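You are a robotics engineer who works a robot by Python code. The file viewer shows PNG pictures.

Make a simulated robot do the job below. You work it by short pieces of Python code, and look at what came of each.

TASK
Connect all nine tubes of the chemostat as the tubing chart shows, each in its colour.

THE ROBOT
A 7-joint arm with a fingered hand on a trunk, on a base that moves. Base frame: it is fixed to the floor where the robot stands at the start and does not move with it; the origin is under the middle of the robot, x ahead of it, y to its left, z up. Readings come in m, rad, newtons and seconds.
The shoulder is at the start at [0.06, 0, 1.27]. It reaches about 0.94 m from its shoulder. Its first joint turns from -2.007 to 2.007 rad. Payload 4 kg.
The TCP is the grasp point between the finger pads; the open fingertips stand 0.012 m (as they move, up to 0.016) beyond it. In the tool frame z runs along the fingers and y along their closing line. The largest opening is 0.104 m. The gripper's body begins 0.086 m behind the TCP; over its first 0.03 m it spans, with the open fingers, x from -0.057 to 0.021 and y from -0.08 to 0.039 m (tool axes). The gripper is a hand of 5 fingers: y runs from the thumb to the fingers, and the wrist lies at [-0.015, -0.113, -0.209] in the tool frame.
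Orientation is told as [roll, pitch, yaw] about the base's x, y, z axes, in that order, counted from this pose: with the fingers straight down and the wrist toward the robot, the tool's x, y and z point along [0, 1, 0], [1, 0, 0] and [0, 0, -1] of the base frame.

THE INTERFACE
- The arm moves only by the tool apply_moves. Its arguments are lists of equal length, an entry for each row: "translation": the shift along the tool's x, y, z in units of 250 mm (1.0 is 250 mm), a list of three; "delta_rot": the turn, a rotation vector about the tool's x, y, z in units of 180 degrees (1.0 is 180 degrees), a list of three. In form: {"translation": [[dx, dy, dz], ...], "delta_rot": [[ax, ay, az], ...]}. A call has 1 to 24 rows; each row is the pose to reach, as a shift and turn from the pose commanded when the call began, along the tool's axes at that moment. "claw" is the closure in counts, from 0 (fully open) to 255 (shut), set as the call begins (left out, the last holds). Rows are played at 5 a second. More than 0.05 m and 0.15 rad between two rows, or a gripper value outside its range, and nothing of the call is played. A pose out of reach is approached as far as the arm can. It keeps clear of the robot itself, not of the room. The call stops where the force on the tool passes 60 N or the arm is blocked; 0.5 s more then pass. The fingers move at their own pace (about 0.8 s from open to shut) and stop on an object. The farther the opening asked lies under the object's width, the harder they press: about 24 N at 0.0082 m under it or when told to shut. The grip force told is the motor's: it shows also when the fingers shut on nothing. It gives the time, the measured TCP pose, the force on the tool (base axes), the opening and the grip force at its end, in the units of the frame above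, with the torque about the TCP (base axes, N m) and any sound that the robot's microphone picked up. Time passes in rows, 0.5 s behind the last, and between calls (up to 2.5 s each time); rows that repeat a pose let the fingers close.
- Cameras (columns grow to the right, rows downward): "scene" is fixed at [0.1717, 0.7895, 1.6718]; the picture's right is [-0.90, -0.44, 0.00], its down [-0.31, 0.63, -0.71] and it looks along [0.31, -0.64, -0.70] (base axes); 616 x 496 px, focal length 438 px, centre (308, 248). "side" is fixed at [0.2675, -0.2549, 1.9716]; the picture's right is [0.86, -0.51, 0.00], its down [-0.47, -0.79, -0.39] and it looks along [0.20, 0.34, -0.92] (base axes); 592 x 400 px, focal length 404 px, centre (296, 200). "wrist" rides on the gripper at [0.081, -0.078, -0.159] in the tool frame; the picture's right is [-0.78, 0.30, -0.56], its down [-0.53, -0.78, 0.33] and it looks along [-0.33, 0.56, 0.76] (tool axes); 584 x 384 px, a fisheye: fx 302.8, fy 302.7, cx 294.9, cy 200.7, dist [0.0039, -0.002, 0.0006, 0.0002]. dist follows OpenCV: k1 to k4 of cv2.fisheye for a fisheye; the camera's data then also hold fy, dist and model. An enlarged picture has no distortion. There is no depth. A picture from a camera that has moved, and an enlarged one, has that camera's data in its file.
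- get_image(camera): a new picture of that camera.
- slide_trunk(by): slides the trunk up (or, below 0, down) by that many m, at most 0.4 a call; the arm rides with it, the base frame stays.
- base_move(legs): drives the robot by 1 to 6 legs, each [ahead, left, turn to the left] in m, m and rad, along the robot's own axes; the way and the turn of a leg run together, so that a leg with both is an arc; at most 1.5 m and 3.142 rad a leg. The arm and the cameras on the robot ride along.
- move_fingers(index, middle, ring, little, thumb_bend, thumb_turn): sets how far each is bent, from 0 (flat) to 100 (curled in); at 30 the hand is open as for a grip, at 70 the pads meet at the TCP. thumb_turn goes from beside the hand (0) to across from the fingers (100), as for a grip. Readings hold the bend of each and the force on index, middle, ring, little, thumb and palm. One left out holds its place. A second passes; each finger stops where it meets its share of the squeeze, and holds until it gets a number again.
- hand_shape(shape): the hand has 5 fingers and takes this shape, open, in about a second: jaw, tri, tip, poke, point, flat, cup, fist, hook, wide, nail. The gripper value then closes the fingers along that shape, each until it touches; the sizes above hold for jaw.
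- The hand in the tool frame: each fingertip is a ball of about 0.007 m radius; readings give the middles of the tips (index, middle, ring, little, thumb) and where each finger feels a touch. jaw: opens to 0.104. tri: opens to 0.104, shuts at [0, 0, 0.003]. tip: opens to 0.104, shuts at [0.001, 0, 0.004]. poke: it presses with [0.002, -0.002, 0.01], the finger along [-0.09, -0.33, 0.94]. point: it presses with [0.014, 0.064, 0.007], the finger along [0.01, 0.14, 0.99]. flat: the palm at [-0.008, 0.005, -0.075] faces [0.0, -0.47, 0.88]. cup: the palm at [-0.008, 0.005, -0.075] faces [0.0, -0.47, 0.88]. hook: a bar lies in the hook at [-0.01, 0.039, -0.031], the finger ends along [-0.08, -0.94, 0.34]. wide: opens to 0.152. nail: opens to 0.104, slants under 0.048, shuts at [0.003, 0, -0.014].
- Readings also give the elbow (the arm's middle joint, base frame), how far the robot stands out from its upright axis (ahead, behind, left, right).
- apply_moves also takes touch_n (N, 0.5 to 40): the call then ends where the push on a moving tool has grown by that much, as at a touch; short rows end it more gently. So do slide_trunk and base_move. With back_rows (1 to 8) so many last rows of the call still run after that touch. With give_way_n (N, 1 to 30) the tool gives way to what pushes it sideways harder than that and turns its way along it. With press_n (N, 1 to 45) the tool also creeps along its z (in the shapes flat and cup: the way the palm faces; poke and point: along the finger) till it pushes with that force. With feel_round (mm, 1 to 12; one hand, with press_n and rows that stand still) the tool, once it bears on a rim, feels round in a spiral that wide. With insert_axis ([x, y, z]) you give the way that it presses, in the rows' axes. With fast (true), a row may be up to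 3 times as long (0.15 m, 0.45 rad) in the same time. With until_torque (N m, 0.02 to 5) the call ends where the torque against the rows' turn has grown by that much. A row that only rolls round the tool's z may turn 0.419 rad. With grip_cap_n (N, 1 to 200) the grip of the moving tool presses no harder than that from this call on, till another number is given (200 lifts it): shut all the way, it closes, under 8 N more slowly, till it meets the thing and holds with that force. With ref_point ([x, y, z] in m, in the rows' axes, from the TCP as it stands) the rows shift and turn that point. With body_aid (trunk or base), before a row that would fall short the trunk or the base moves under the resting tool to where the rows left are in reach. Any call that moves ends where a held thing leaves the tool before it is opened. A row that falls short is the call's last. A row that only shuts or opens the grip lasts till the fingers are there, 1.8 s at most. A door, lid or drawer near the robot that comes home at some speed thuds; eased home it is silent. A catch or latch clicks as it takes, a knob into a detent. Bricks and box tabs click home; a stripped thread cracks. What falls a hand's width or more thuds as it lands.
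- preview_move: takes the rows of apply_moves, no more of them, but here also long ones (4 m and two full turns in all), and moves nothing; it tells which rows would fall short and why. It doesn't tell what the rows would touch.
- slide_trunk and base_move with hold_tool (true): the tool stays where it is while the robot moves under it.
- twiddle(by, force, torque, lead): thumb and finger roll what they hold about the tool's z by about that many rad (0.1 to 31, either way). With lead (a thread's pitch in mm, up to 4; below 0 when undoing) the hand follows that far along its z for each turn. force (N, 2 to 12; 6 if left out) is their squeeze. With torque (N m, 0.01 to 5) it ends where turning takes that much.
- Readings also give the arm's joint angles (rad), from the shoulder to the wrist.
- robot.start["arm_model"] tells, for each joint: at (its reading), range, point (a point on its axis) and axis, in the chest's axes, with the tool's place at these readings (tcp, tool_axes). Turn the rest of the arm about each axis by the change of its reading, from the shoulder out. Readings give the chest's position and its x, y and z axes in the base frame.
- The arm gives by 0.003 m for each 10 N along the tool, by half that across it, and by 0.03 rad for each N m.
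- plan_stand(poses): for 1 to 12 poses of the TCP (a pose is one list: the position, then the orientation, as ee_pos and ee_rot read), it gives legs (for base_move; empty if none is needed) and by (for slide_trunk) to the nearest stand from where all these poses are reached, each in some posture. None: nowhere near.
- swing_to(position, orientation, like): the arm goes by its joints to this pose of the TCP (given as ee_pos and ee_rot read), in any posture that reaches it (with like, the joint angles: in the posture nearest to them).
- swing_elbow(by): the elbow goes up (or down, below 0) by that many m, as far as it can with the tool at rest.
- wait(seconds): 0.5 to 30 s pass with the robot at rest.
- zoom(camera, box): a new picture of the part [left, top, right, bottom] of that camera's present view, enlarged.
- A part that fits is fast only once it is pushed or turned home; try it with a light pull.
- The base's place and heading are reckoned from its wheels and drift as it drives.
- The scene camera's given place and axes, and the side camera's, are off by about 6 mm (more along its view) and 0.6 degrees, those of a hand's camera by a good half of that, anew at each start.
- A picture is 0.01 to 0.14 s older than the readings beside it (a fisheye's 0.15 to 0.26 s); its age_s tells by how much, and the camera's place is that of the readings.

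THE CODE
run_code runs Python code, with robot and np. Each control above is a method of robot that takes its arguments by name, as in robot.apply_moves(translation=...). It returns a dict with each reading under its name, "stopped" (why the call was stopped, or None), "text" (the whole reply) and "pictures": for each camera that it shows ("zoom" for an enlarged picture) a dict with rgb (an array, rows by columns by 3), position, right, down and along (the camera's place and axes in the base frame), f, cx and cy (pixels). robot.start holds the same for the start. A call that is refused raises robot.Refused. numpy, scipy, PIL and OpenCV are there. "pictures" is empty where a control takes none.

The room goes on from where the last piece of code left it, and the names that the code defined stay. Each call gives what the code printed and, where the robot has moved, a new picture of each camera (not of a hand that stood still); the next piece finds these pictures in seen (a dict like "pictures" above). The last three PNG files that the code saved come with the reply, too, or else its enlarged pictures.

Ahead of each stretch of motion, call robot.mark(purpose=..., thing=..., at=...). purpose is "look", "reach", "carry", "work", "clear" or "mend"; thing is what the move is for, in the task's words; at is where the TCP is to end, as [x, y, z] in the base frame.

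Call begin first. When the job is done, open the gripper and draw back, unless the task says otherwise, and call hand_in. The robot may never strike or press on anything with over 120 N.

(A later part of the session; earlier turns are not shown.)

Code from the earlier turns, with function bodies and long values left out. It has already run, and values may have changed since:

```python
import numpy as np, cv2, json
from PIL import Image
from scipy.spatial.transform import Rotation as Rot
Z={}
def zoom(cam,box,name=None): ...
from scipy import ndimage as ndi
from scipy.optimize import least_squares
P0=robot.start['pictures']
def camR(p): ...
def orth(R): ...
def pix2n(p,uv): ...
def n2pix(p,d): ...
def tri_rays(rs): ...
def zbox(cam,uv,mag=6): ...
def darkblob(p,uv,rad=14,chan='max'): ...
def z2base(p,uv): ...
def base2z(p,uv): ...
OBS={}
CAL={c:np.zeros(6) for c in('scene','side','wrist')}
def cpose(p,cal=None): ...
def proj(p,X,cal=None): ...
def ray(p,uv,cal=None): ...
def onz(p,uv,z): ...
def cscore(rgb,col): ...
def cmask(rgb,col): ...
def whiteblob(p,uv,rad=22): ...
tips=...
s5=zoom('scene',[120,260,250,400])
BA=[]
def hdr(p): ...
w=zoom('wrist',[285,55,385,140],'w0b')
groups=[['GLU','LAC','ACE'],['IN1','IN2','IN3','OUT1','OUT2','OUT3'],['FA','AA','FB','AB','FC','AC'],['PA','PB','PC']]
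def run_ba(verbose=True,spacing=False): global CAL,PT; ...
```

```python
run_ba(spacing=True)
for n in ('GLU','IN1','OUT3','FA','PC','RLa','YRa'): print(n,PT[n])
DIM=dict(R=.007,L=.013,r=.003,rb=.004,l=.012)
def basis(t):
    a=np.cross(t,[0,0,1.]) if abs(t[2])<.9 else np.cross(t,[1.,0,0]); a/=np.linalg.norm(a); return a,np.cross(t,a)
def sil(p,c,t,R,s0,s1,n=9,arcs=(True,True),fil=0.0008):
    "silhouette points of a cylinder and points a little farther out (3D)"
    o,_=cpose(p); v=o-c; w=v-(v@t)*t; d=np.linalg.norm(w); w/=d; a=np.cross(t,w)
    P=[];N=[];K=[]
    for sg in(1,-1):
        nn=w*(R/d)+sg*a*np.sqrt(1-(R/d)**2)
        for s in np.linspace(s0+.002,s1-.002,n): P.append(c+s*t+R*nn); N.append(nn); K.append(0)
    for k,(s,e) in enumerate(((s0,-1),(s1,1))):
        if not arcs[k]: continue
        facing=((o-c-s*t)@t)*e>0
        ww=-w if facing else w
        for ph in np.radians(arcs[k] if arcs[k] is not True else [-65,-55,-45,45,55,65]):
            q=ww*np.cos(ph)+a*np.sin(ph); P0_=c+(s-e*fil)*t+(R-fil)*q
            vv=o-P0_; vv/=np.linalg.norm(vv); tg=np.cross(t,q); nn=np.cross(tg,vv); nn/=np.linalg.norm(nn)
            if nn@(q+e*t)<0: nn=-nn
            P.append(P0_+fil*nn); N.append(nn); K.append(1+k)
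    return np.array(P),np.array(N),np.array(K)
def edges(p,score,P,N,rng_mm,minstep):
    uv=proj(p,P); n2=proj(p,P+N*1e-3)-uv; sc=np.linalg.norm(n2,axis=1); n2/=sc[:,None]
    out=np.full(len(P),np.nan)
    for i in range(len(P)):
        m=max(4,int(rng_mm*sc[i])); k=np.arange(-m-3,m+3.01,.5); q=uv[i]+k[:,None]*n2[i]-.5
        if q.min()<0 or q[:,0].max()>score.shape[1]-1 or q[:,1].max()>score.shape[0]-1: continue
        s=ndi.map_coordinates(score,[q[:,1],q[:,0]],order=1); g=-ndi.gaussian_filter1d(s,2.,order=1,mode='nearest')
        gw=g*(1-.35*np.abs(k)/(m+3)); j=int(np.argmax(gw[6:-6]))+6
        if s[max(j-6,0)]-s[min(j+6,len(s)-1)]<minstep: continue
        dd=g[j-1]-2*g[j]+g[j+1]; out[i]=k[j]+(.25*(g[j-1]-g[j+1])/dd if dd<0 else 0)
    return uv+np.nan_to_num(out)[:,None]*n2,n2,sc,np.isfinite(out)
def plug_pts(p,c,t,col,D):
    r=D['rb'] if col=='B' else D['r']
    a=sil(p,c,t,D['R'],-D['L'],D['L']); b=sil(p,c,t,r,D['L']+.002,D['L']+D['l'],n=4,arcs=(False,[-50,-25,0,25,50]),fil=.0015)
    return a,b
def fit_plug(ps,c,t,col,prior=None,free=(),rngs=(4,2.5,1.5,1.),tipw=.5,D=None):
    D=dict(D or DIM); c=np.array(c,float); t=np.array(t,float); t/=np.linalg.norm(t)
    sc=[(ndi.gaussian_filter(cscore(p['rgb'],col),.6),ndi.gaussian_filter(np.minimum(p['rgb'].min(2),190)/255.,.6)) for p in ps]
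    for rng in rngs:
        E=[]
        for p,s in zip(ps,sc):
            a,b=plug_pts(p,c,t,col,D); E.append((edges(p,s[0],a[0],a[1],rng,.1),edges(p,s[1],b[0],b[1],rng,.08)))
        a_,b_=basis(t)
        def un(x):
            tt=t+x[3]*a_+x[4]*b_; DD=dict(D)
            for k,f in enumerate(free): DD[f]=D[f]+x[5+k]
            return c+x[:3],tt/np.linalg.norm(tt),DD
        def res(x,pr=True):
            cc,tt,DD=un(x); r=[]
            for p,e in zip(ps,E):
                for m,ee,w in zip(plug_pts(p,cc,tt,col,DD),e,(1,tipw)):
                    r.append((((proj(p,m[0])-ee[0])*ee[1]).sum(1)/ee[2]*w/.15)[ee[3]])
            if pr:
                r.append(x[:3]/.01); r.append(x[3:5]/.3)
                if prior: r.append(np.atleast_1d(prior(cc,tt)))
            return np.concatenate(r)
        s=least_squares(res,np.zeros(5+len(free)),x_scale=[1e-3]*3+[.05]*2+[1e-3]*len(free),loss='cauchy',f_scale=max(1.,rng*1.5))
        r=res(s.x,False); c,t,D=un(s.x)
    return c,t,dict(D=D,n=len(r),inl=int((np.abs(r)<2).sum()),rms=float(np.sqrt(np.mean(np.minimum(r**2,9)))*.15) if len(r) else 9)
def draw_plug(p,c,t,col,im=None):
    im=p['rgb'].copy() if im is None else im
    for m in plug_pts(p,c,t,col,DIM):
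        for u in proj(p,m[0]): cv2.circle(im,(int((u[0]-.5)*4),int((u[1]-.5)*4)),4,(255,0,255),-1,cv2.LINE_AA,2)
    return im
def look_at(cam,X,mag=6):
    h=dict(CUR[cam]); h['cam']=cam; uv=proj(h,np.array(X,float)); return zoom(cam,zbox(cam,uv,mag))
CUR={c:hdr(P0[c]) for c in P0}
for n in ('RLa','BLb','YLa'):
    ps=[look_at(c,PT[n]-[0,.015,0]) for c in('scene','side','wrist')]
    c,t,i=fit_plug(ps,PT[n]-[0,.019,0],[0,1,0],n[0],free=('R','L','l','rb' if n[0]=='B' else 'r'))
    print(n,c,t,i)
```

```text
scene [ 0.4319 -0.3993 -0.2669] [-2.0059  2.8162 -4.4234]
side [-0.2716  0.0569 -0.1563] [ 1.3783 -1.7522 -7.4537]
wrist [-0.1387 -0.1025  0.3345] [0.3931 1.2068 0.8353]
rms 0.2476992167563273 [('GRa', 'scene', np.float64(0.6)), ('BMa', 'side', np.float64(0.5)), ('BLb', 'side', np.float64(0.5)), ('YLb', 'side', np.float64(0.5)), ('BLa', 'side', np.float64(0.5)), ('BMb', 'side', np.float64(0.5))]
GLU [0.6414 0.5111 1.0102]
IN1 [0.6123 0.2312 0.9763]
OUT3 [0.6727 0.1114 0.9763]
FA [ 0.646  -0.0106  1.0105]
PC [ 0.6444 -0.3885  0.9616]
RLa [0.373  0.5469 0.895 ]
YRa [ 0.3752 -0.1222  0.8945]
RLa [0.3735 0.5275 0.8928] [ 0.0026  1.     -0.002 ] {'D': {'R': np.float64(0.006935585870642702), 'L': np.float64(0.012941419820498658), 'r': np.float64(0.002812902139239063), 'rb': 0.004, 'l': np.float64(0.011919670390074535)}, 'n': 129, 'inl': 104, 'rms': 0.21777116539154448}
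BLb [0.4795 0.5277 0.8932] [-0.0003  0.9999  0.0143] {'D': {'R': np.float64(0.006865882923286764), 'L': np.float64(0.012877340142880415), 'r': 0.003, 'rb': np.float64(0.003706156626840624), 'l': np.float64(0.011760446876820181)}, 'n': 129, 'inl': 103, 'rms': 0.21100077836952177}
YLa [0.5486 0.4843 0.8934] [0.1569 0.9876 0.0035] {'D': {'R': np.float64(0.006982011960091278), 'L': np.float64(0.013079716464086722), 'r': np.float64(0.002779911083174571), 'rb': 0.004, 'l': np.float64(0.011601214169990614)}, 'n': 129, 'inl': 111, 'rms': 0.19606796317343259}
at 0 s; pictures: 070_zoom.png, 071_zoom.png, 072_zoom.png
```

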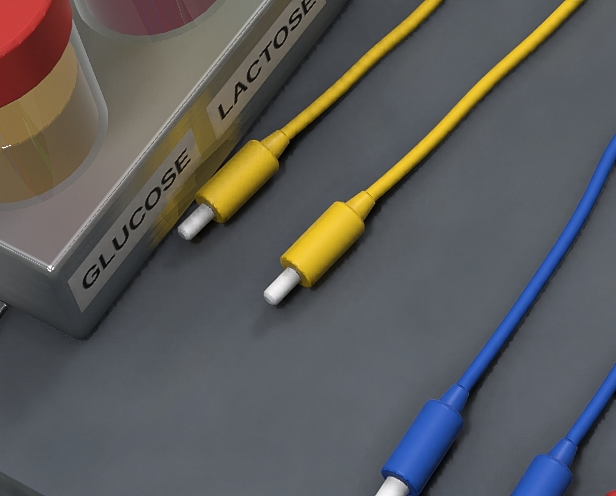

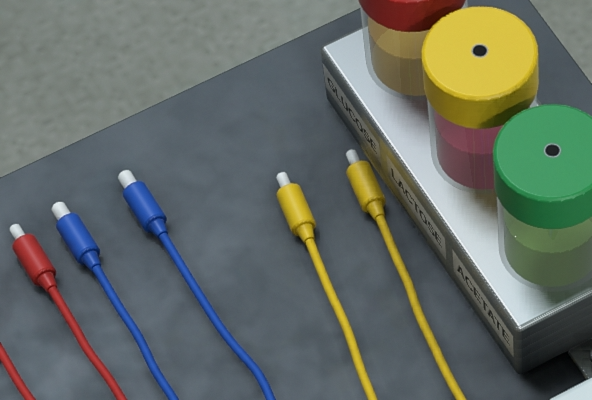

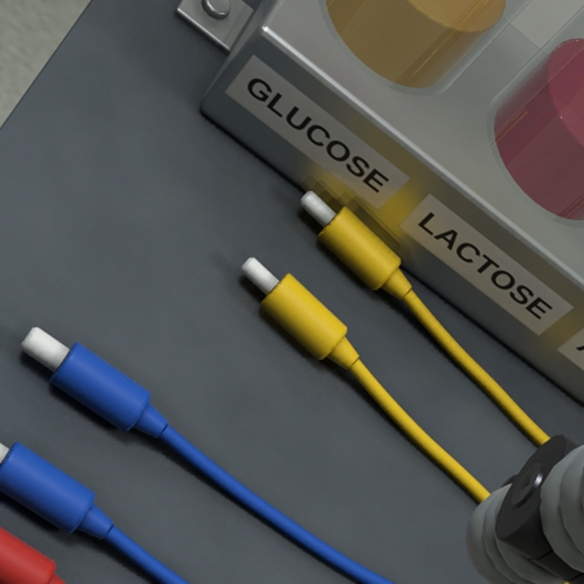

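```python
DIM.update(r=.0028,rb=.0037)
ZT=0.886
def ortho(cam,z,xr=(0.30,0.76),yr=(-0.52,0.62),res=0.0008,mag=3.0):
    xs=np.arange(xr[1],xr[0],-res); ys=np.arange(yr[1],yr[0],-res)
    G=np.stack(np.meshgrid(xs,ys,indexing='ij')+(np.full((len(xs),len(ys)),z),),-1) if isinstance(np.meshgrid(xs,ys),tuple) else np.stack(list(np.meshgrid(xs,ys,indexing='ij'))+[np.full((len(xs),len(ys)),z)],-1)
    h=dict(CUR[cam]); h['cam']=cam; uv=proj(h,G.reshape(-1,3)); H,W=P0[cam]['rgb'].shape[:2]
    out=np.zeros((len(xs),len(ys),3),np.uint8); w,hh=W/mag,H/mag
    ok=(uv[:,0]>0)&(uv[:,0]<W)&(uv[:,1]>0)&(uv[:,1]<H); u0,v0=uv[ok].min(0); u1,v1=uv[ok].max(0)
    for l in np.arange(u0,u1,w-2):
        for t in np.arange(v0,v1,hh-2):
            if not (ok&(uv[:,0]>l)&(uv[:,0]<l+w)&(uv[:,1]>t)&(uv[:,1]<t+hh)).any(): continue
            ll,tt=min(l,W-w),min(t,H-hh); p=zoom(cam,[ll,tt,ll+w,tt+hh]); q=(proj(p,G.reshape(-1,3))-.5).reshape(len(xs),len(ys),2).astype(np.float32)
            m=(q[...,0]>=0)&(q[...,0]<=W-1)&(q[...,1]>=0)&(q[...,1]<=H-1)
            out[m]=cv2.remap(p['rgb'],q[...,0],q[...,1],cv2.INTER_LINEAR)[m]
    for y in np.arange(np.ceil(yr[0]*10)/10,yr[1],.1):
        u=int((yr[1]-y)/res); cv2.line(out,(u,0),(u,10),(255,255,0)); cv2.line(out,(u,len(xs)-10),(u,len(xs)),(255,255,0)); cv2.putText(out,'%.1f'%y,(u+2,20),0,.4,(255,255,0))
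    for x in np.arange(np.ceil(xr[0]*20)/20,xr[1],.05):
        v=int((xr[1]-x)/res); cv2.line(out,(0,v),(10,v),(255,255,0)); cv2.line(out,(len(ys)-10,v),(len(ys),v),(255,255,0)); cv2.putText(out,'%.2f'%x,(12,v+4),0,.4,(255,255,0))
    return out
PL={}
PT['GMa']=onz(Z['d_M'],(52,207),0.895)
yaw0=dict(RL=0,BL=0,YL=9,GM=-10,RM=-10,BM=20,YR=-3,BR=-15,GR=30)
for n in tips:
    a=np.radians(yaw0[n[:2]]); t=np.array([np.sin(a),np.cos(a),0]); c=PT[n]-.019*t; c[2]=ZT+.007
    ps=[look_at(k,c) for k in(('scene','side') if n!='GMa' else ('side',))]
    c,t,i=fit_plug(ps,c,t,n[0],prior=lambda c,t:[(c[2]-ZT-.007)/.001])
    PL[n]=(c,t); print(n,c,t,round(np.degrees(np.arctan2(t[0],t[1])),1),i['inl'],i['n'],round(i['rms'],2))
Image.fromarray(ortho('side',ZT+.003)).save('top_side.png')
Image.fromarray(ortho('scene',ZT+.003)).save('top_scene.png')
```

```text
RLa [0.3735 0.5273 0.8926] [ 0.0004  1.     -0.0061] 0.0 73 85 0.18
RLb [0.4134 0.5275 0.8927] [ 0.0048  0.9998 -0.0201] 0.3 75 85 0.18
BLa [0.4395 0.5276 0.8927] [ 0.0007  1.     -0.0062] 0.0 81 86 0.16
BLb [0.4795 0.5278 0.8928] [ 0.0044  0.9999 -0.015 ] 0.3 80 86 0.15
YLa [0.5486 0.4843 0.8931] [ 0.1562  0.9877 -0.0002] 9.0 80 86 0.16
YLb [0.5881 0.478  0.893 ] [ 0.1541  0.9881 -0.0015] 8.9 76 86 0.17
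GMa [0.3711 0.1999 0.8925] [-0.1958  0.9801 -0.0335] -11.3 43 43 0.1
GMb [0.4104 0.2067 0.8926] [-0.2035  0.9788  0.0218] -11.7 84 86 0.14
RMa [0.4469 0.2018 0.8927] [-0.1842  0.9827  0.0171] -10.6 80 86 0.13
RMb [0.4848 0.2105 0.8927] [-0.1985  0.9799  0.0196] -11.5 82 86 0.12
BMa [0.5301 0.1726 0.8937] [ 0.3568  0.9323 -0.0587] 20.9 76 86 0.18
BMb [0.5632 0.1624 0.893 ] [ 0.2136  0.9769 -0.0045] 12.3 73 86 0.19
YRa [ 0.3759 -0.1417  0.8928] [-0.0389  0.9992  0.0084] -2.2 73 86 0.2
YRb [ 0.4187 -0.1416  0.8931] [ 0.0291  0.9995 -0.0143] 1.7 71 86 0.22
BRa [ 0.4341 -0.1847  0.8925] [-0.2691  0.9631  0.0042] -15.6 78 85 0.18
BRb [ 0.4539 -0.1874  0.8935] [-0.2365  0.9688 -0.0744] -13.7 82 85 0.12
GRa [ 0.5479 -0.1673  0.8928] [0.5799 0.8147 0.009 ] 35.4 72 80 0.15
GRb [ 0.5675 -0.1754  0.893 ] [0.4617 0.887  0.0108] 27.5 71 82 0.2
at 0 s; pictures: top_side.png, top_scene.png
```

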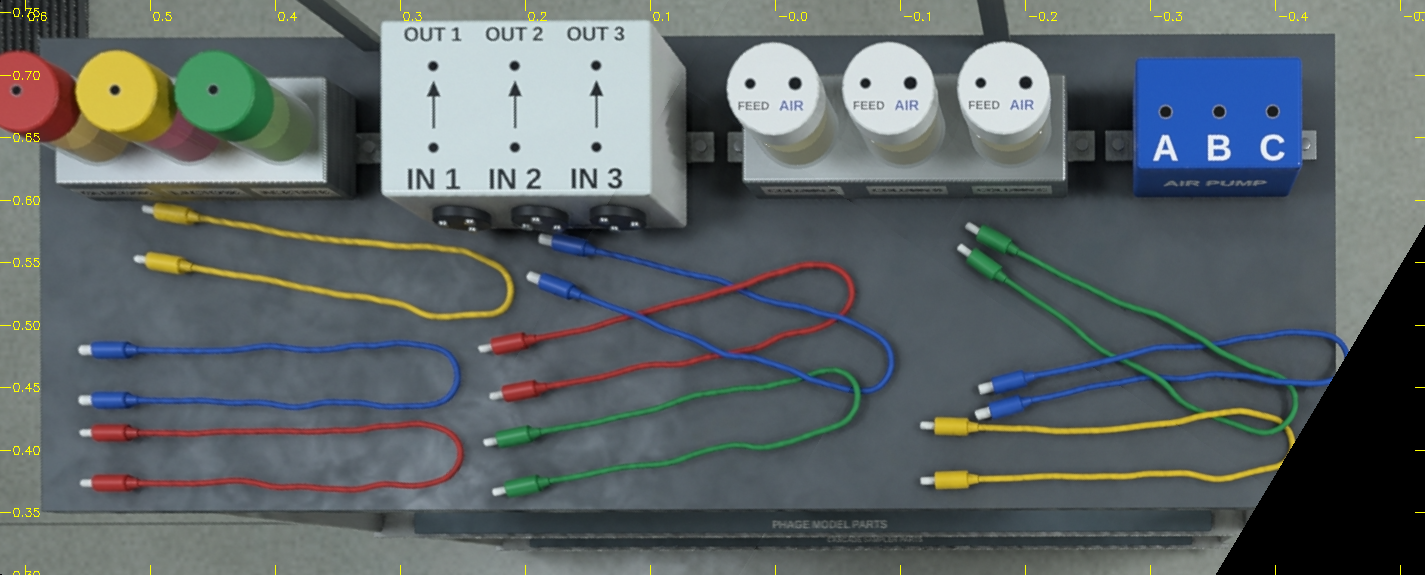

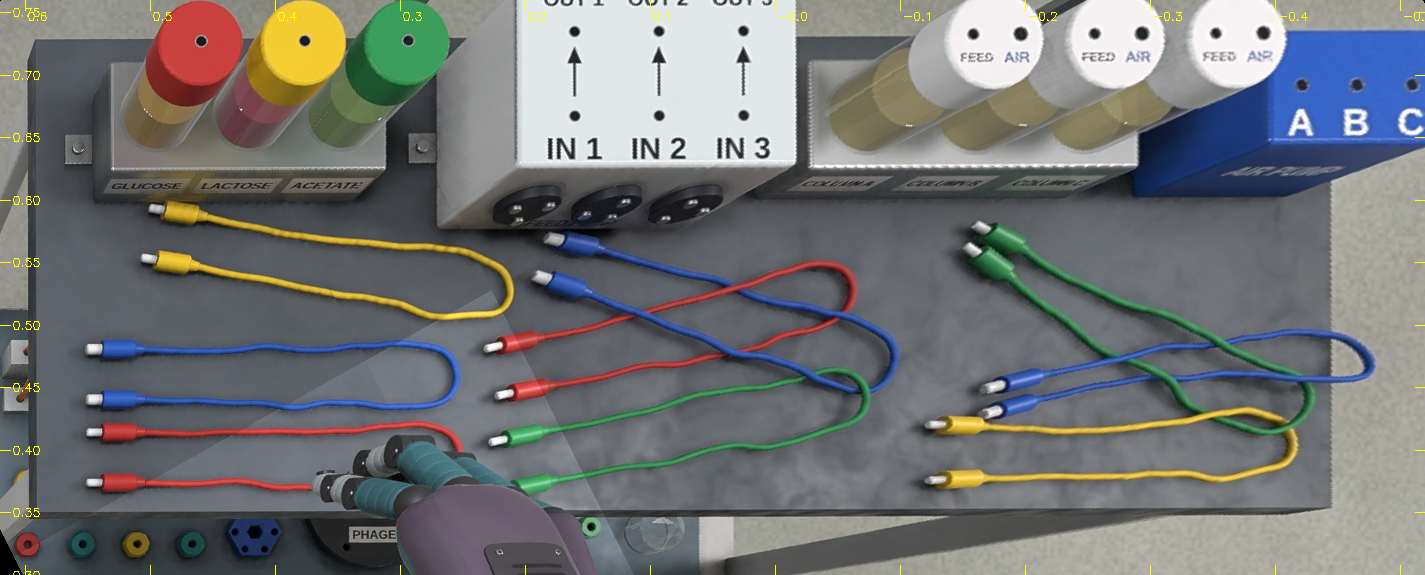

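```python
AM=robot.start['arm_model']; Q0=np.array(AM['at']); QR=np.array(AM['range']); AP=np.array(AM['point']); AX=np.array(AM['axis']); AX/=np.linalg.norm(AX,axis=1)[:,None]
RT0=orth(np.array(AM['tool_axes']).T); TCP0=np.array(AM['tcp'])
RD=np.array([[0,1,0],[1,0,0],[0,0,-1.]]).T
def rpy2R(e): return Rot.from_euler('xyz',e).as_matrix()@RD
def R2rpy(R): return Rot.from_matrix(R@RD.T).as_euler('xyz')
ST=robot.start
def chest(r=None):
    r=r or ST; return np.array(r['chest position']),orth(np.array(r['chest axes']).T)
def fk(q,dz=0.,full=False):
    o,R=chest(); o=o+[0,0,dz]; pts=[];axs=[]
    for i in range(7):
        p=o+R@AP[i]; a=R@AX[i]; pts.append(p); axs.append(a)
        dR=Rot.from_rotvec(a*(q[i]-Q0[i])).as_matrix(); o=p+dR@(o-p); R=dR@R
    return (o+R@TCP0,R@RT0)+((np.array(pts),np.array(axs)) if full else ())
def ik(p,R,q,dz=0.,it=60):
    q=np.array(q,float); mid=QR.mean(1); half=(QR[:,1]-QR[:,0])/2
    for _ in range(it):
        pp,RR,pts,axs=fk(q,dz,True); e=np.r_[p-pp,.3*Rot.from_matrix(R@RR.T).as_rotvec()]
        if np.linalg.norm(e)<1e-4: break
        J=np.r_[np.cross(axs,pp-pts).T,.3*axs.T]; Ji=J.T@np.linalg.inv(J@J.T+2e-4*np.eye(6))
        g=-((q-mid)/half)**7*.15; dq=Ji@e+(np.eye(7)-Ji@J)@g; dq*=min(1,.3/np.abs(dq).max())
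        q=np.clip(q+dq,QR[:,0]+.03,QR[:,1]-.03)
    return q,np.linalg.norm(e)
print(fk(ST['joint angles']))
def R_plug(t,down,a):
    "tool axes for a plug axis t (toward its tip), fingers coming in along 'down', tilted by a toward the tip"
    t=np.array(t,float)/np.linalg.norm(t); d=np.array(down,float); d-=(d@t)*t; d/=np.linalg.norm(d)
    z=d*np.cos(a)+t*np.sin(a); x=t*np.cos(a)-d*np.sin(a); return np.array([x,np.cross(z,x),z]).T
def R_ins(psi,a): return R_plug([0,0,-1],[np.cos(psi),np.sin(psi),0],a)
A=np.radians(40)
for n,(c,t) in PL.items():
    q,e=ik(c,R_plug(t,[0,0,-1],A),Q0); print(n,q.round(2),round(e,4))
for n in ('GLU','ACE','IN1','OUT1','OUT3','FA','AC','PC'):
    for psi in(-90,-45,0,45):
        q,e=ik(PT[n]+[0,0,.015],R_ins(np.radians(psi),A),Q0); print(n,psi,q.round(2),round(e,4))
robot.mark(purpose='reach',thing='tube end',at=[0.549,0.484,0.90])
ST=robot.hand_shape(shape='tip'); print(ST['text'])
```

```text
(array([0.2501, 0.4927, 1.1432]), array([[ 0.0003,  1.    ,  0.0008],
       [ 1.    , -0.0003, -0.0001],
       [-0.0001,  0.0008, -1.    ]]))
RLa [-1.75  1.56 -0.86  1.61 -0.05 -0.43  2.22] 0.0001
RLb [-1.62  1.53 -0.83  1.53 -0.11 -0.42  2.15] 0.0
BLa [-1.53  1.53 -0.8   1.48 -0.13 -0.44  2.11] 0.0
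BLb [-1.4   1.5  -0.75  1.38 -0.19 -0.41  2.04] 0.0
YLa [-1.28  1.53 -0.77  1.33 -0.17 -0.36  2.09] 0.0
YLb [-1.14  1.51 -0.7   1.22 -0.24 -0.33  2.02] 0.0
GMa [-1.2   1.7  -0.77  2.19 -0.19 -1.6   1.75] 0.0
GMb [-1.05  1.64 -0.78  2.08 -0.32 -1.57  1.71] 0.0
RMa [-0.95  1.59 -0.79  1.99 -0.4  -1.5   1.7 ] 0.0
RMb [-0.86  1.53 -0.77  1.87 -0.5  -1.4   1.68] 0.0
BMa [-1.14  1.62 -0.88  1.95 -0.14 -0.97  2.12] 0.0
BMb [-0.9   1.58 -0.85  1.83 -0.28 -1.12  1.96] 0.0
YRa [ 0.18  1.58 -0.84  1.83 -1.1  -1.77  1.18] 0.0001
YRb [ 0.02  1.68 -0.96  1.81 -0.86 -1.82  1.4 ] 0.0001
BRa [ 0.21  1.64 -0.96  1.46 -1.19 -1.8   1.33] 0.0001
BRb [ 0.16  1.64 -0.99  1.49 -1.11 -1.75  1.35] 0.0001
GRa [-0.27  1.78 -1.04  1.77 -0.31 -1.41  2.06] 0.0
GRb [-0.13  1.71 -1.02  1.63 -0.48 -1.43  1.96] 0.0
GLU -90 [-0.69  2.06 -0.61  0.06 -0.53  1.98  0.23] 0.5071
GLU -45 [-1.04  1.46 -0.39  0.56 -0.78  0.75  0.5 ] 0.0001
GLU 0 [-1.27  1.54 -1.19  1.12 -0.71 -0.57  0.72] 0.0
GLU 45 [-0.91  1.67 -1.42  0.76 -0.56 -1.35  0.39] 0.0001
ACE -90 [-0.84  1.72 -0.5   0.06 -0.53  1.55  0.62] 0.0396
ACE -45 [-1.17  1.25 -0.67  1.25 -1.    0.3   0.92] 0.0
ACE 0 [-1.29  1.66 -1.38  1.5  -0.44 -0.99  0.59] 0.0
ACE 45 [-0.88  1.69 -1.45  1.12 -0.52 -1.69  0.2 ] 0.0
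IN1 -90 [-1.01  1.32 -0.56  1.11 -0.62  0.93  0.95] 0.0
IN1 -45 [-1.46  1.71 -1.3   1.69 -0.77 -0.37  1.31] 0.0
IN1 0 [-1.22  1.86 -1.4   1.79 -0.21 -1.36  0.48] 0.0
IN1 45 [-0.77  1.72 -1.36  1.36 -0.62 -1.94 -0.08] 0.0001
OUT1 -90 [-0.87  1.43 -0.54  0.83 -0.6   1.01  0.82] 0.0
OUT1 -45 [-1.27  1.63 -1.25  1.49 -0.82 -0.3   1.23] 0.0
OUT1 0 [-1.06  1.8  -1.41  1.58 -0.29 -1.28  0.46] 0.0
OUT1 45 [-0.63  1.79 -1.5   1.07 -0.48 -1.87  0.08] 0.0001
OUT3 -90 [-0.83  1.31 -0.63  1.2  -0.69  0.69  0.92] 0.0
OUT3 -45 [-1.18  1.78 -1.37  1.68 -0.48 -0.62  0.99] 0.0
OUT3 0 [-0.84  1.81 -1.4   1.63 -0.29 -1.53  0.32] 0.0
OUT3 45 [-0.4   1.7  -1.35  1.05 -0.74 -1.96 -0.13] 0.0001
FA -90 [-0.82  1.2  -0.79  1.54 -0.85  0.38  1.03] 0.0
FA -45 [-1.    1.72 -1.38  1.89 -0.37 -0.94  0.72] 0.0
FA 0 [-0.57  1.66 -1.36  1.7  -0.49 -1.76  0.12] 0.0001
FA 45 [-0.06  1.37 -0.84  1.08 -1.47 -1.85 -0.4 ] 0.0001
AC -90 [-0.62  1.45 -1.16  1.61 -0.93 -0.18  1.22] 0.0001
AC -45 [-0.45  1.65 -1.35  1.75 -0.38 -1.25  0.42] 0.0
AC 0 [-0.02  1.59 -1.31  1.34 -0.72 -1.85 -0.04] 0.0001
AC 45 [ 0.52  1.59 -0.63  0.32 -1.69 -1.98 -0.17] 0.0014
PC -90 [-0.21  1.73 -1.33  1.35 -0.63 -0.44  1.05] 0.0
PC -45 [ 0.08  1.75 -1.37  1.3  -0.38 -1.31  0.34] 0.0
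PC 0 [ 0.62  1.75 -1.37  0.49 -0.7  -1.7   0.09] 0.0
PC 45 [ 1.28  1.91 -1.3   0.06 -1.02 -1.85  0.27] 0.4525
time: 0.9
ee_pos: [0.2493, 0.4948, 1.1443]
ee_rot: [-0.002, 0.0, 0.0]
contact_force: [0.3, 0.7, 0.7]
torque: [-0.03, -0.02, -0.01]
width: 0.1037
grasp_force: 0.1
shape: tip
bend: [31.0, 90.0, 92.0, 92.0, 30.0, 97.0]
finger forces: [0.1, 0.0, 0.0, 0.0, 0.0, 0.1]
fingertips: [[-0.0001, 0.0579, 0.0029], [-0.009, -0.0026, -0.0424], [-0.0248, -0.0078, -0.0503], [-0.0357, -0.0097, -0.0561], [0.0004, -0.0588, 0.0016]]
joint angles: [-1.765, 0.658, -0.494, 1.59, -0.447, 0.873, 1.658]
elbow: [0.019, 0.2131, 1.5449]
trunk travel left (down, up): [-0.85, 0.14]
robot x, y, heading: [-0.0033, 0.0017, 0.003]
stands out: [0.316, 0.276, 0.529, 0.276]
chest position: [0.0007, 0.0035, 1.2698]
chest axes: [[1.0, 0.0, -0.0001], [0.0, 1.0, -0.0023], [0.0001, 0.0023, 1.0]]
at 1 s; pictures: scene, wrist, side
```

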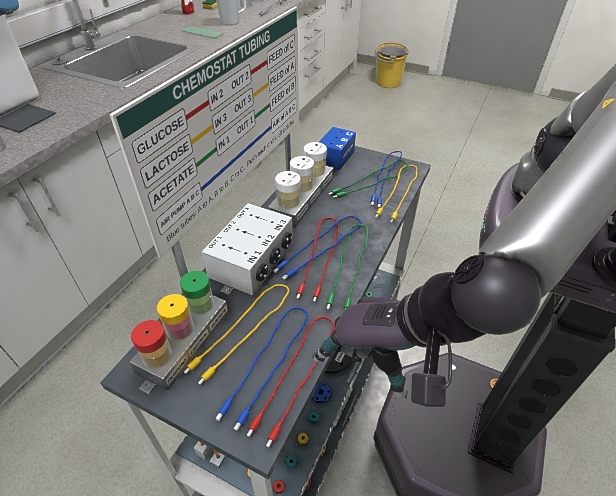

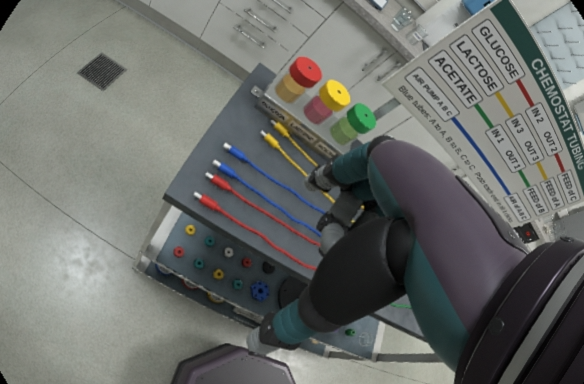

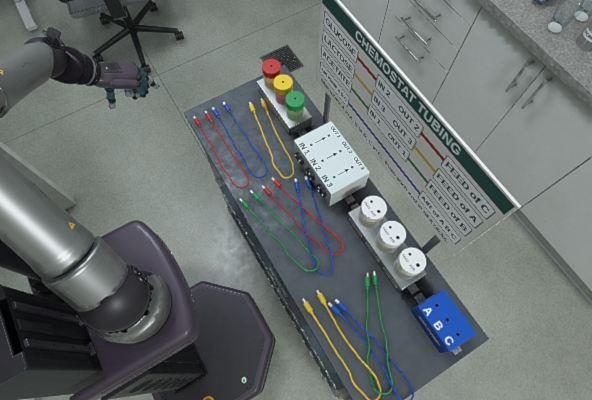

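```python
def upd(r=None):
    global ST
    if r is not None: ST=r
    for c in ('scene','side','wrist'):
        p=robot.get_image(camera=c)['pictures'][c]; p['cam']=c; CUR[c]=p
def pose(r=None):
    r=r or ST; return np.array(r['ee_pos']),rpy2R(r['ee_rot'])
upd()
p_,R_=pose()
for c,mag in (('scene',4),('side',5),('wrist',2)):
    p=look_at(c,p_+R_@[-.01,0,-.045],mag); im=p['rgb'].copy()
    for f in ST['fingertips']+[[0,0,0]]:
        u=proj(p,p_+R_@f); rr=.007*p['f']/((p_+R_@f-p['position'])@p['along'])
        cv2.circle(im,(int(u[0]),int(u[1])),int(rr),(255,0,255),1,cv2.LINE_AA)
    Z['h_'+c]=p
    Image.fromarray(cv2.resize(im,None,fx=1.5,fy=1.5,interpolation=cv2.INTER_CUBIC)).save('hand_%s.png'%c)
```

```text
at 1 s; pictures: hand_scene.png, hand_side.png, hand_wrist.png
```

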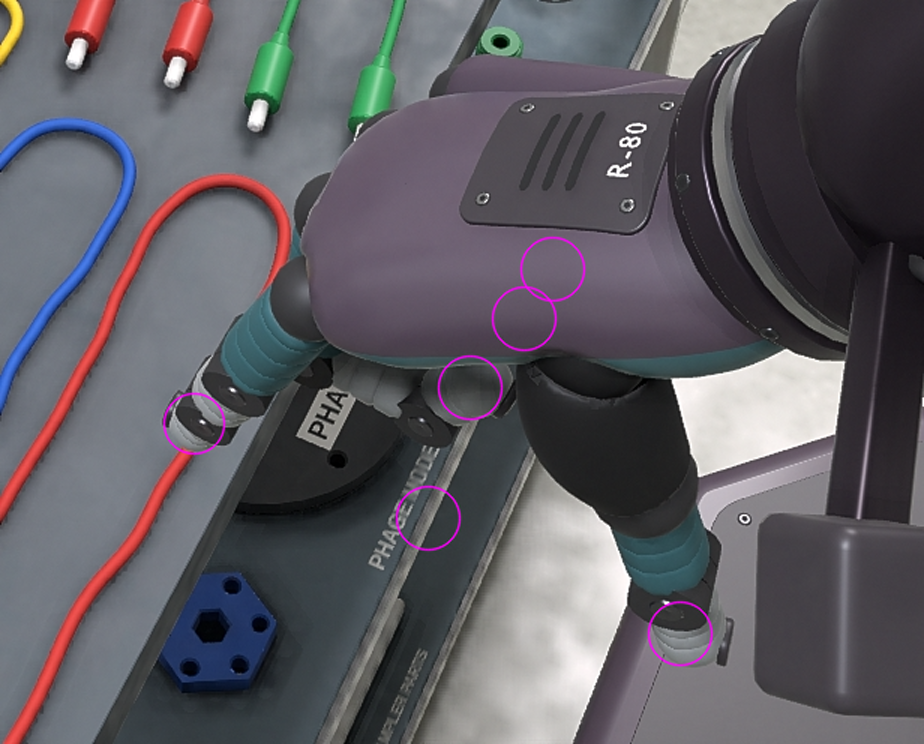

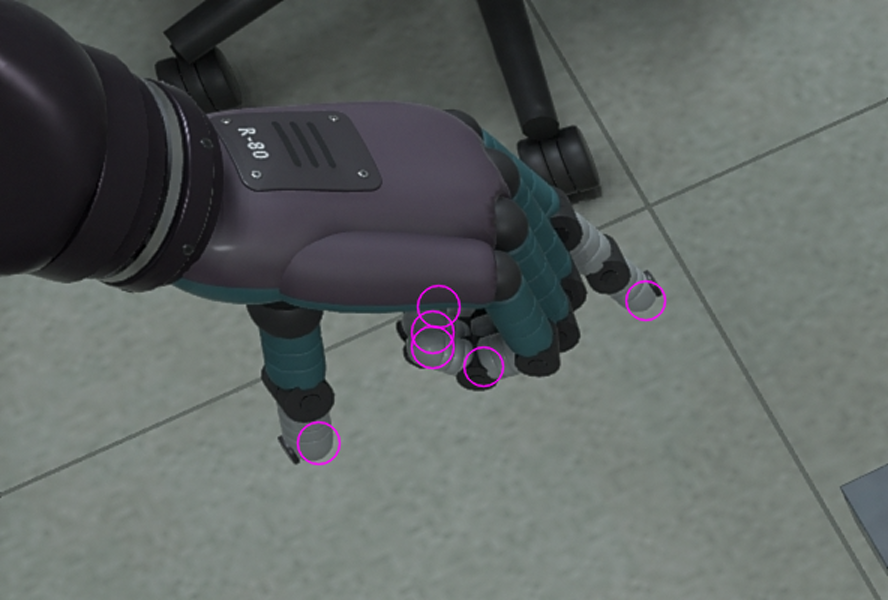

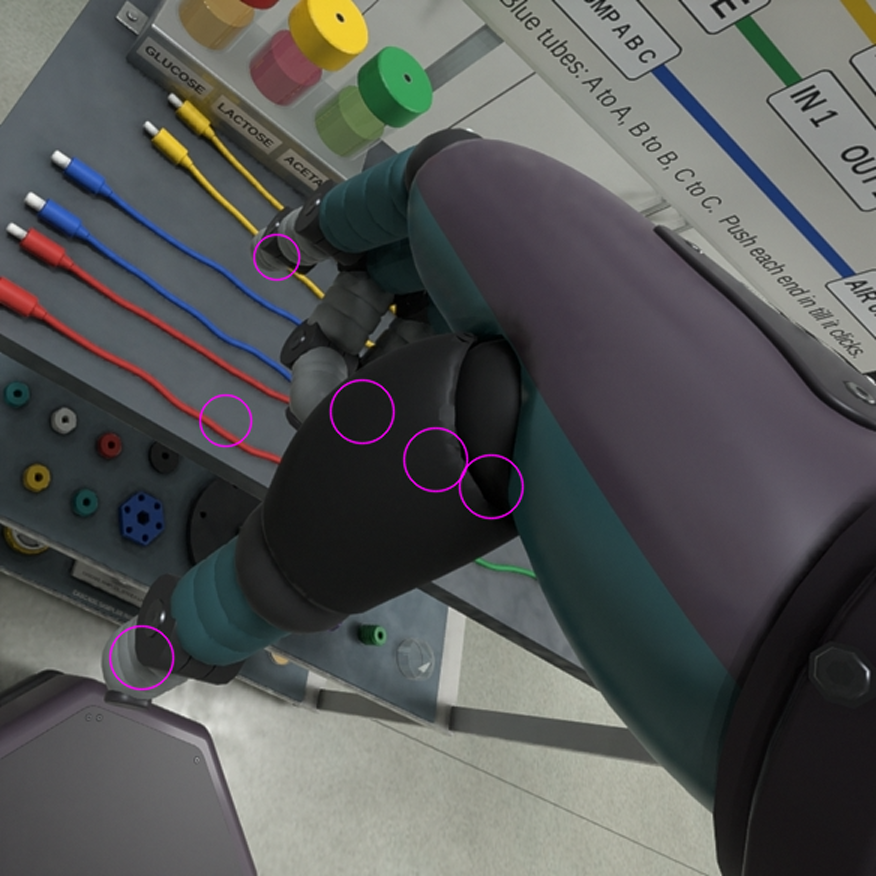

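```python
S,Dd=P0['scene'],P0['side']
print('board TR',tri_rays([ray(S,(297,7)),ray(Dd,(521,208))]))
print('board BL',tri_rays([ray(S,(157,256)),ray(Dd,(319,82))]))
def onx(p,uv,x):
    o,d=ray(p,uv); return o+d*(x-o[0])/d[0]
for n,uv in (('pumpFL',(121,98)),('pumpBL',(289,6)),('pumpBR',(472,246)),('pumpFR',(290,347))): print(n,onz(Z['d_pump'],uv,.9763))
print('rack top',tri_rays([ray(s5,(452,143)),ray(Z['d_L'],(0,0))])[1], onx(s5,(452,143),.602), onx(s5,(233,420),.602))
print('col centre',onz(Z['d_col'],(212,74),1.0105),onz(Z['d_col'],(263,74),1.0105))
p_,R_=pose()
def ontoolx(p,uv,x):
    o,d=ray(p,np.array(uv)/1.5); o=R_.T@(o-p_); d=R_.T@d; return o+d*(x-o[0])/d[0]
for n,uv,x in (('littleMCP',(503,272),-.048),('littlePIP',(537,360),-.049),('littleDIP',(485,365),-.045),('ringPIP',(567,335),-.033),('midPIP',(573,295),-.016),('idxPIP',(565,232),.0),('idxDIP',(610,275),-.004),('thIP',(310,403),-.006),('thMCP',(285,315),-.006)):
    print(n,ontoolx(Z['h_side'],uv,x))
for n,a,b in (('idxPIP',(228,393),(316,222)),('idxDIP',(203,425),(282,243)),('thIP',(668,606),(160,618)),('midDIP',(424,426),(298,340))):
    X,e=tri_rays([ray(Z['h_scene'],np.array(a)/1.5),ray(Z['h_wrist'],np.array(b)/1.5)]); print(n,R_.T@(X-p_),np.round(e,4))
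p=zoom('scene',[330,270,480,420])
```

```text
board TR (array([ 0.7183, -0.2353,  1.355 ]), [np.float64(0.0006249971733816312), np.float64(0.0006249971733815808)])
board BL (array([0.7247, 0.37  , 1.0389]), [np.float64(0.0047161373762737505), np.float64(0.0047161373762737765)])
pumpFL [0.5799 0.266  0.9763]
pumpBL [0.7041 0.2695 0.9763]
pumpBR [0.7062 0.0731 0.9763]
pumpFR [0.5786 0.0732 0.9763]
rack top [np.float64(0.05265664275742974), np.float64(0.052656642757429664)] [0.602  0.3366 0.9308] [0.602  0.5418 0.9257]
col centre [ 0.6404 -0.0297  1.0105] [ 0.6687 -0.0465  1.0105]
littleMCP [-0.048   0.0203 -0.0862]
littlePIP [-0.049   0.0165 -0.0471]
littleDIP [-0.045   0.0017 -0.05  ]
ringPIP [-0.033   0.0286 -0.034 ]
midPIP [-0.016   0.0366 -0.0306]
idxPIP [ 0.      0.044  -0.0404]
idxDIP [-0.004   0.0506 -0.019 ]
thIP [-0.006  -0.0533 -0.0234]
thMCP [-0.006  -0.0446 -0.0621]
idxPIP [ 0.0098  0.0457 -0.032 ] [0.0003 0.0003]
idxDIP [ 0.0063  0.0529 -0.0096] [0.0001 0.0001]
thIP [ 0.017  -0.0562 -0.0345] [0.0009 0.0009]
midDIP [ 0.0106  0.0018 -0.0466] [0.0032 0.0032]
at 1 s; pictures: 128_zoom.png
```

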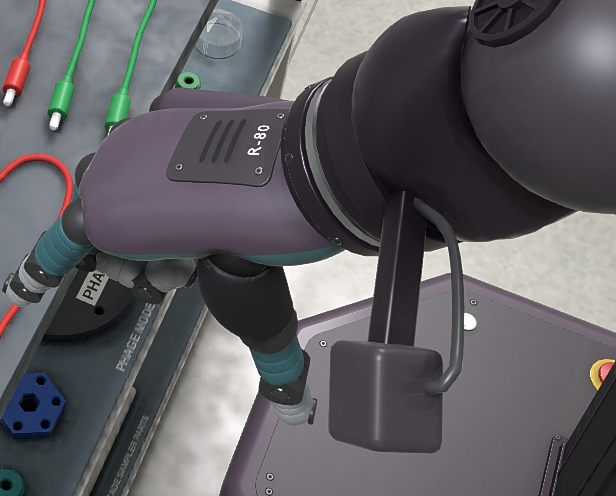

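```python
from scipy.interpolate import BSpline
A=np.radians(33); UP=np.array([0,0,1.])
def chain(*a):
    out=[]
    for (n,p,r),(m,q,s) in zip(a[:-1],a[1:]):
        p,q=np.array(p),np.array(q); k=max(1,int(np.linalg.norm(q-p)/.008))
        out+=[(n,p+(q-p)*i/k,r+(s-r)*i/k) for i in range(k)]
    return out+[(a[-1][0],np.array(a[-1][1]),a[-1][2])]
def hand_model(w=.014):
    d=(w-.014)/2
    H=chain(('itip',(0,.014+d,.004),.007),('iDIP',(.002,.023+.85*d,-.011),.008),('iPIP',(.004,.031+.5*d,-.032),.009),('iMCP',(.006,.027,-.075),.012))
    H+=chain(('ttip',(0,-.014-d,.003),.007),('tIP',(.004,-.024-.75*d,-.022),.009),('tMCP',(.006,-.03-.4*d,-.052),.012),('tbase',(.005,-.03,-.085),.018))
    H+=chain(('mMCP',(-.012,.028,-.075),.011),('mPIP',(-.012,.035,-.033),.009),('mDIP',(-.01,.012,-.03),.008),('mtip',(-.009,-.003,-.042),.007))
    H+=chain(('rMCP',(-.03,.025,-.078),.011),('rPIP',(-.031,.028,-.036),.009),('rDIP',(-.027,.006,-.037),.008),('rtip',(-.025,-.008,-.05),.007))
    H+=chain(('lMCP',(-.047,.02,-.086),.011),('lPIP',(-.049,.017,-.047),.009),('lDIP',(-.042,-.002,-.045),.008),('ltip',(-.036,-.01,-.056),.007))
    H+=[('palm',np.array((x,y,z)),.018) for x in(-.038,-.018,.004) for y,z in((.015,-.088),(-.01,-.103),(-.035,-.118))]
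    H+=[('wrist',np.array(p),r) for p,r in(((-.015,-.06,-.14),.04),((-.015,-.09,-.18),.05),((-.015,-.113,-.209),.058))]
    H+=[('cam',np.array((.086,-.086,-.170)),.028),('cam',np.array((.05,-.09,-.175)),.012)]
    return [h[0] for h in H],np.array([h[1] for h in H]),np.array([h[2] for h in H])
def envs():
    B={'table':((.35,-.445,ZT-.03),(.73,.59,ZT)),'rackL':((.602,.335,ZT),(.68,.547,ZT+.042)),'pump':((.577,.07,ZT),(.706,.272,PT['IN1'][2])),
       'rollers':((.566,.085,ZT+.015),(.58,.257,ZT+.07)),'rackC':((.602,-.232,ZT),(.68,.015,ZT+.042)),'air':((.604,-.412,ZT),(.686,-.285,PT['PA'][2])),
       'board':((.713,-.24,1.02),(.74,.385,1.36)),'post1':((.712,.30,ZT),(.74,.34,1.05)),'post2':((.712,-.2,ZT),(.74,-.16,1.05))}
    C={n:(PT[n][:2],.031,PT[n][2]) for n in('GLU','LAC','ACE')}
    for k in 'ABC': C['col'+k]=((PT['F'+k][:2]+PT['A'+k][:2])/2-[.005,0],.034,PT['F'+k][2])
    for n in DONE: C['plug'+n]=(PT[n][:2],.007,PT[n][2]+.027); C['neck'+n]=(PT[n][:2],.003,PT[n][2]+.05)
    return B,C
DONE={}
def clear(p,R,w=.014,skip=(),plug=None,n=1):
    nm,X,r=hand_model(w)
    if plug is not None:
        c,t=plug; X=np.r_[X,[c+.022*t,c+.007*t,c-.007*t]]; r=np.r_[r,.003,.007,.007]; nm=nm+['ptip','pbody','pbody']
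    X=p+X@R.T; B,C=envs(); out=[]
    for k,(lo,hi) in B.items():
        if k in skip: continue
        q=np.maximum(np.array(lo)-X,X-np.array(hi)); d=np.linalg.norm(np.maximum(q,0),axis=1)+np.minimum(q.max(1),0)-r
        i=d.argmin(); out.append((round(float(d[i]),4),k,nm[i]))
    for k,(c,rr,zt) in C.items():
        if k in skip: continue
        q=np.c_[np.linalg.norm(X[:,:2]-c,axis=1)-rr,X[:,2]-zt]; d=np.linalg.norm(np.maximum(q,0),axis=1)+np.minimum(q.max(1),0)-r
        i=d.argmin(); out.append((round(float(d[i]),4),k,nm[i]))
    out.sort(); return out[0] if n==1 else out[:n]
def path(keys,step=.04,rstep=.125,nmax=24,start=None,ease=(2,3),nmin=1):
    "rows on a rounded path from the present pose by the control poses in keys"
    K=[start or pose()]+list(keys); Rm=Rot.from_matrix([k[1] for k in K]).mean()
    V=np.array([np.r_[k[0],(Rm.inv()*Rot.from_matrix(k[1])).as_rotvec()] for k in K]); n=len(V); d=min(2,n-1)
    kn=np.r_[[0]*d,np.linspace(0,1,n-d+1),[1]*d]; Dn=BSpline(kn,V,d)(np.linspace(0,1,800))
    ds=np.maximum(np.linalg.norm(np.diff(Dn[:,:3],axis=0),axis=1)/step,np.linalg.norm(np.diff(Dn[:,3:],axis=0),axis=1)/rstep)+1e-9
    s=np.r_[0,np.cumsum(ds)]
    for N in range(nmin,nmax+1):
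        i=np.arange(N); v=np.minimum(1,np.minimum((i+1)/(ease[0]+1),(N-i)/(ease[1]+1)))
        if v.sum()>=s[-1]: break
    u=np.cumsum(v)/v.sum()*s[-1]; W=np.array([np.interp(u,s,Dn[:,j]) for j in range(6)]).T
    return [(w[:3],(Rm*Rot.from_rotvec(w[3:])).as_matrix()) for w in W]
def rel(rows,base=None):
    p,R=base or pose()
    return dict(translation=[(R.T@(q-p)/.25).tolist() for q,_ in rows],delta_rot=[(Rot.from_matrix(R.T@Q).as_rotvec()/np.pi).tolist() for _,Q in rows])
def steps(rows):
    L=[pose()]+rows
    return max(np.linalg.norm(a[0]-b[0]) for a,b in zip(L,L[1:])),max(Rot.from_matrix(a[1].T@b[1]).magnitude() for a,b in zip(L,L[1:]))
def check(rows,w=.014,plug=None,skip=()):
    cl=[clear(p,R,w,skip,plug) for p,R in rows]; i=min(range(len(cl)),key=lambda i:cl[i][0])
    print('rows',len(rows),'steps',np.round(steps(rows),3),'least clearance',i,cl[i],'end',cl[-1])
    t=robot.preview_move(**rel(rows))['text']; print(t); return t
LOG=[]
def brief(r):
    print('t',r['time'],'stop',r['stopped'],'pos',r['ee_pos'],'F',r['contact_force'],'T',r['torque'],'w',r['width'],'grip',r['grasp_force'],'ff',r['finger forces'])
    print('  q',r['joint angles'],'elbow',r['elbow'],'trunk',r['trunk travel left (down, up)'],'tips',r['fingertips'][0],r['fingertips'][4])
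    known=('time','ee_pos','ee_rot','contact_force','torque','width','grasp_force','shape','bend','finger forces','fingertips','joint angles','elbow','trunk travel','robot x','stands out','chest')
    for l in r['text'].split('\n'):
        if not l.startswith(known): print('  >',l)
def go(rows,**kw):
    global ST
    fast=steps(rows)[0]>.0495 or steps(rows)[1]>.149
    if fast: kw['fast']=True
    r=robot.apply_moves(**rel(rows),**kw); ST=r; LOG.append({k:v for k,v in r.items() if k!='pictures'}); brief(r)
    p,R=pose(); print('  off',(p-rows[-1][0])*1000,np.degrees(Rot.from_matrix(R@rows[-1][1].T).as_rotvec()).round(2))
    upd(); return r
def claw(w): return int(round(255*(1-w/.104)))
PAD=np.array([.0003,0,.0035])
def grasp_pose(c,t,a=None,back=.002,roll=0.):
    t=np.array(t,float); t/=np.linalg.norm(t); R=R_plug(t,Rot.from_rotvec(t*roll).apply([0,0,-1.]),A if a is None else a)
    return c-back*t-R@PAD,R
c,t=PL['BLb']; t=np.array([t[0],t[1],0]); g,Rg=grasp_pose(c,t); print(g,clear(g,Rg,.026,n=3))
rows=path([(g+[-.02,-.01,.14],Rg),(g+[0,0,.04],Rg)]); check(rows,.026)
for psi in(-60,-45,-30):
    for n in('AC','PC'):
        R=R_ins(np.radians(psi),A); print(psi,n,clear(PT[n]+[0,0,.015]-R@PAD,R,n=3),ik(PT[n]+[0,0,.015],R,Q0)[0].round(2))
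```

```text
[0.4795 0.5236 0.8956] [(-0.0008, 'table', 'itip'), (0.0786, 'rackL', 'mPIP'), (0.088, 'GLU', 'iPIP')]
rows 11 steps [0.038 0.088] least clearance 10 (0.0392, 'table', 'itip') end (0.0392, 'table', 'itip')
every row is in reach
fingertips at the last pose, as now bent (base frame): [[0.537, 0.524, 0.932], [0.476, 0.492, 0.966], [0.471, 0.475, 0.963], [0.469, 0.462, 0.962], [0.42, 0.524, 0.933]]
-60 AC [(0.008, 'colC', 'itip'), (0.0296, 'colB', 'iPIP'), (0.0382, 'post2', 'mPIP')] [-0.65  1.86 -1.45  1.79 -0.23 -0.91  0.68]
-60 PC [(0.008, 'air', 'itip'), (0.0733, 'colC', 'palm'), (0.0835, 'table', 'itip')] [-0.11  1.91 -1.46  1.43 -0.12 -1.03  0.47]
-45 AC [(0.008, 'colC', 'itip'), (0.028, 'colB', 'iPIP'), (0.0479, 'post2', 'itip')] [-0.52  1.82 -1.42  1.79 -0.17 -1.24  0.43]
-45 PC [(0.008, 'air', 'itip'), (0.0835, 'table', 'itip'), (0.0869, 'colC', 'iMCP')] [ 0.03  1.87 -1.45  1.35 -0.15 -1.31  0.3 ]
-30 AC [(0.008, 'colC', 'itip'), (0.029, 'colB', 'iPIP'), (0.0507, 'post2', 'itip')] [-0.36  1.77 -1.4   1.71 -0.22 -1.53  0.24]
-30 PC [(0.008, 'air', 'itip'), (0.0835, 'table', 'itip'), (0.1007, 'colC', 'iMCP')] [ 0.19  1.85 -1.46  1.19 -0.23 -1.53  0.16]
at 1 s; pictures: scene, wrist, side
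```

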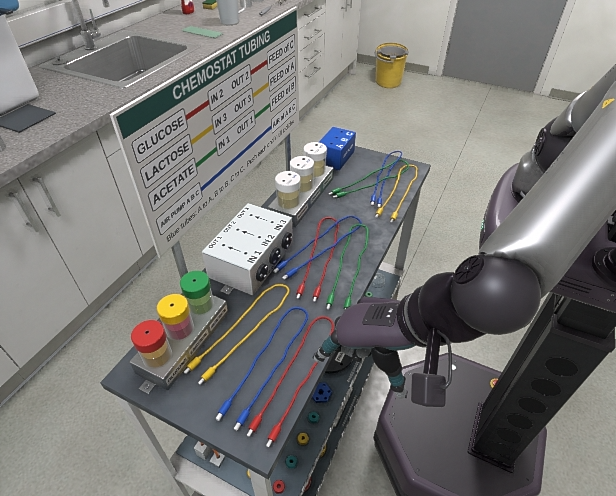

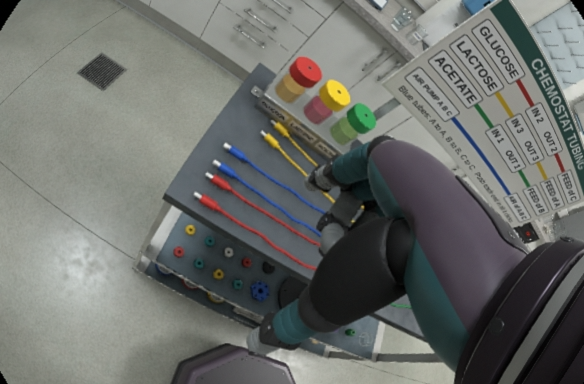

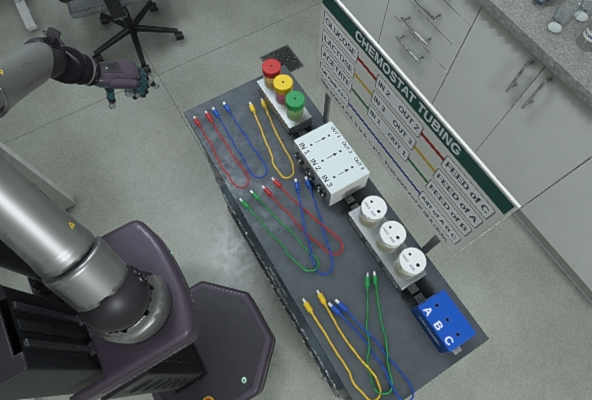

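```python
robot.mark(purpose='reach',thing='blue tube, first end',at=g.tolist())
rows=path([(g+[-.02,-.01,.14],Rg),(g+[0,0,.03],Rg)])
go(rows,claw=claw(.027))
p_,R_=pose()
def show(X,mags=(('scene',5),('side',6),('wrist',2.5)),marks=(),name='view.png',plug=None,sz=500):
    ims=[]; ps=[]
    for c,mag in mags:
        p=look_at(c,X,mag); ps.append(p); im=p['rgb'].copy()
        for M,r in marks:
            u=proj(p,np.array(M,float)); rr=r*p['f']/((M-p['position'])@p['along'])
            cv2.circle(im,(int((u[0]-.5)*4),int((u[1]-.5)*4)),max(4,int(rr*4)),(255,0,255),1,cv2.LINE_AA,2)
        if plug: draw_plug(p,*plug,im=im)
        s=sz/im.shape[0]; ims.append(cv2.resize(im,None,fx=s,fy=s,interpolation=cv2.INTER_CUBIC)[:sz])
    h=min(i.shape[0] for i in ims); Image.fromarray(np.hstack([i[:h] for i in ims])).save(name); return ps
def tipmarks():
    p,R=pose(); return [(p+R@ST['fingertips'][i],.007) for i in(0,4)]
ps=show(p_-[0,0,.012],marks=tipmarks(),plug=(*PL['BLb'],'B'))
```

```text
t 4.3 stop None pos [0.4793, 0.523, 0.9237] F [-0.3, -0.5, -0.1] T [0.0, 0.01, -0.01] w 0.0287 grip 0.0 ff [0.0, 0.0, 0.0, 0.0, 0.0, 0.0]
  q [-1.344, 1.337, -0.646, 1.428, -0.3, -0.267, 1.918] elbow [0.1357, 0.3346, 1.3503] trunk [-0.85, 0.14] tips [0.0002, 0.0201, 0.0046] [-0.0001, -0.0217, 0.0031]
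  > joints allow a turn about the tool's z of: [2.269, -1.571]
  off [-0.1955 -0.6483 -1.8934] [ 0.    0.06 -0.04]
at 4 s; pictures: scene, wrist, side, view.png
```

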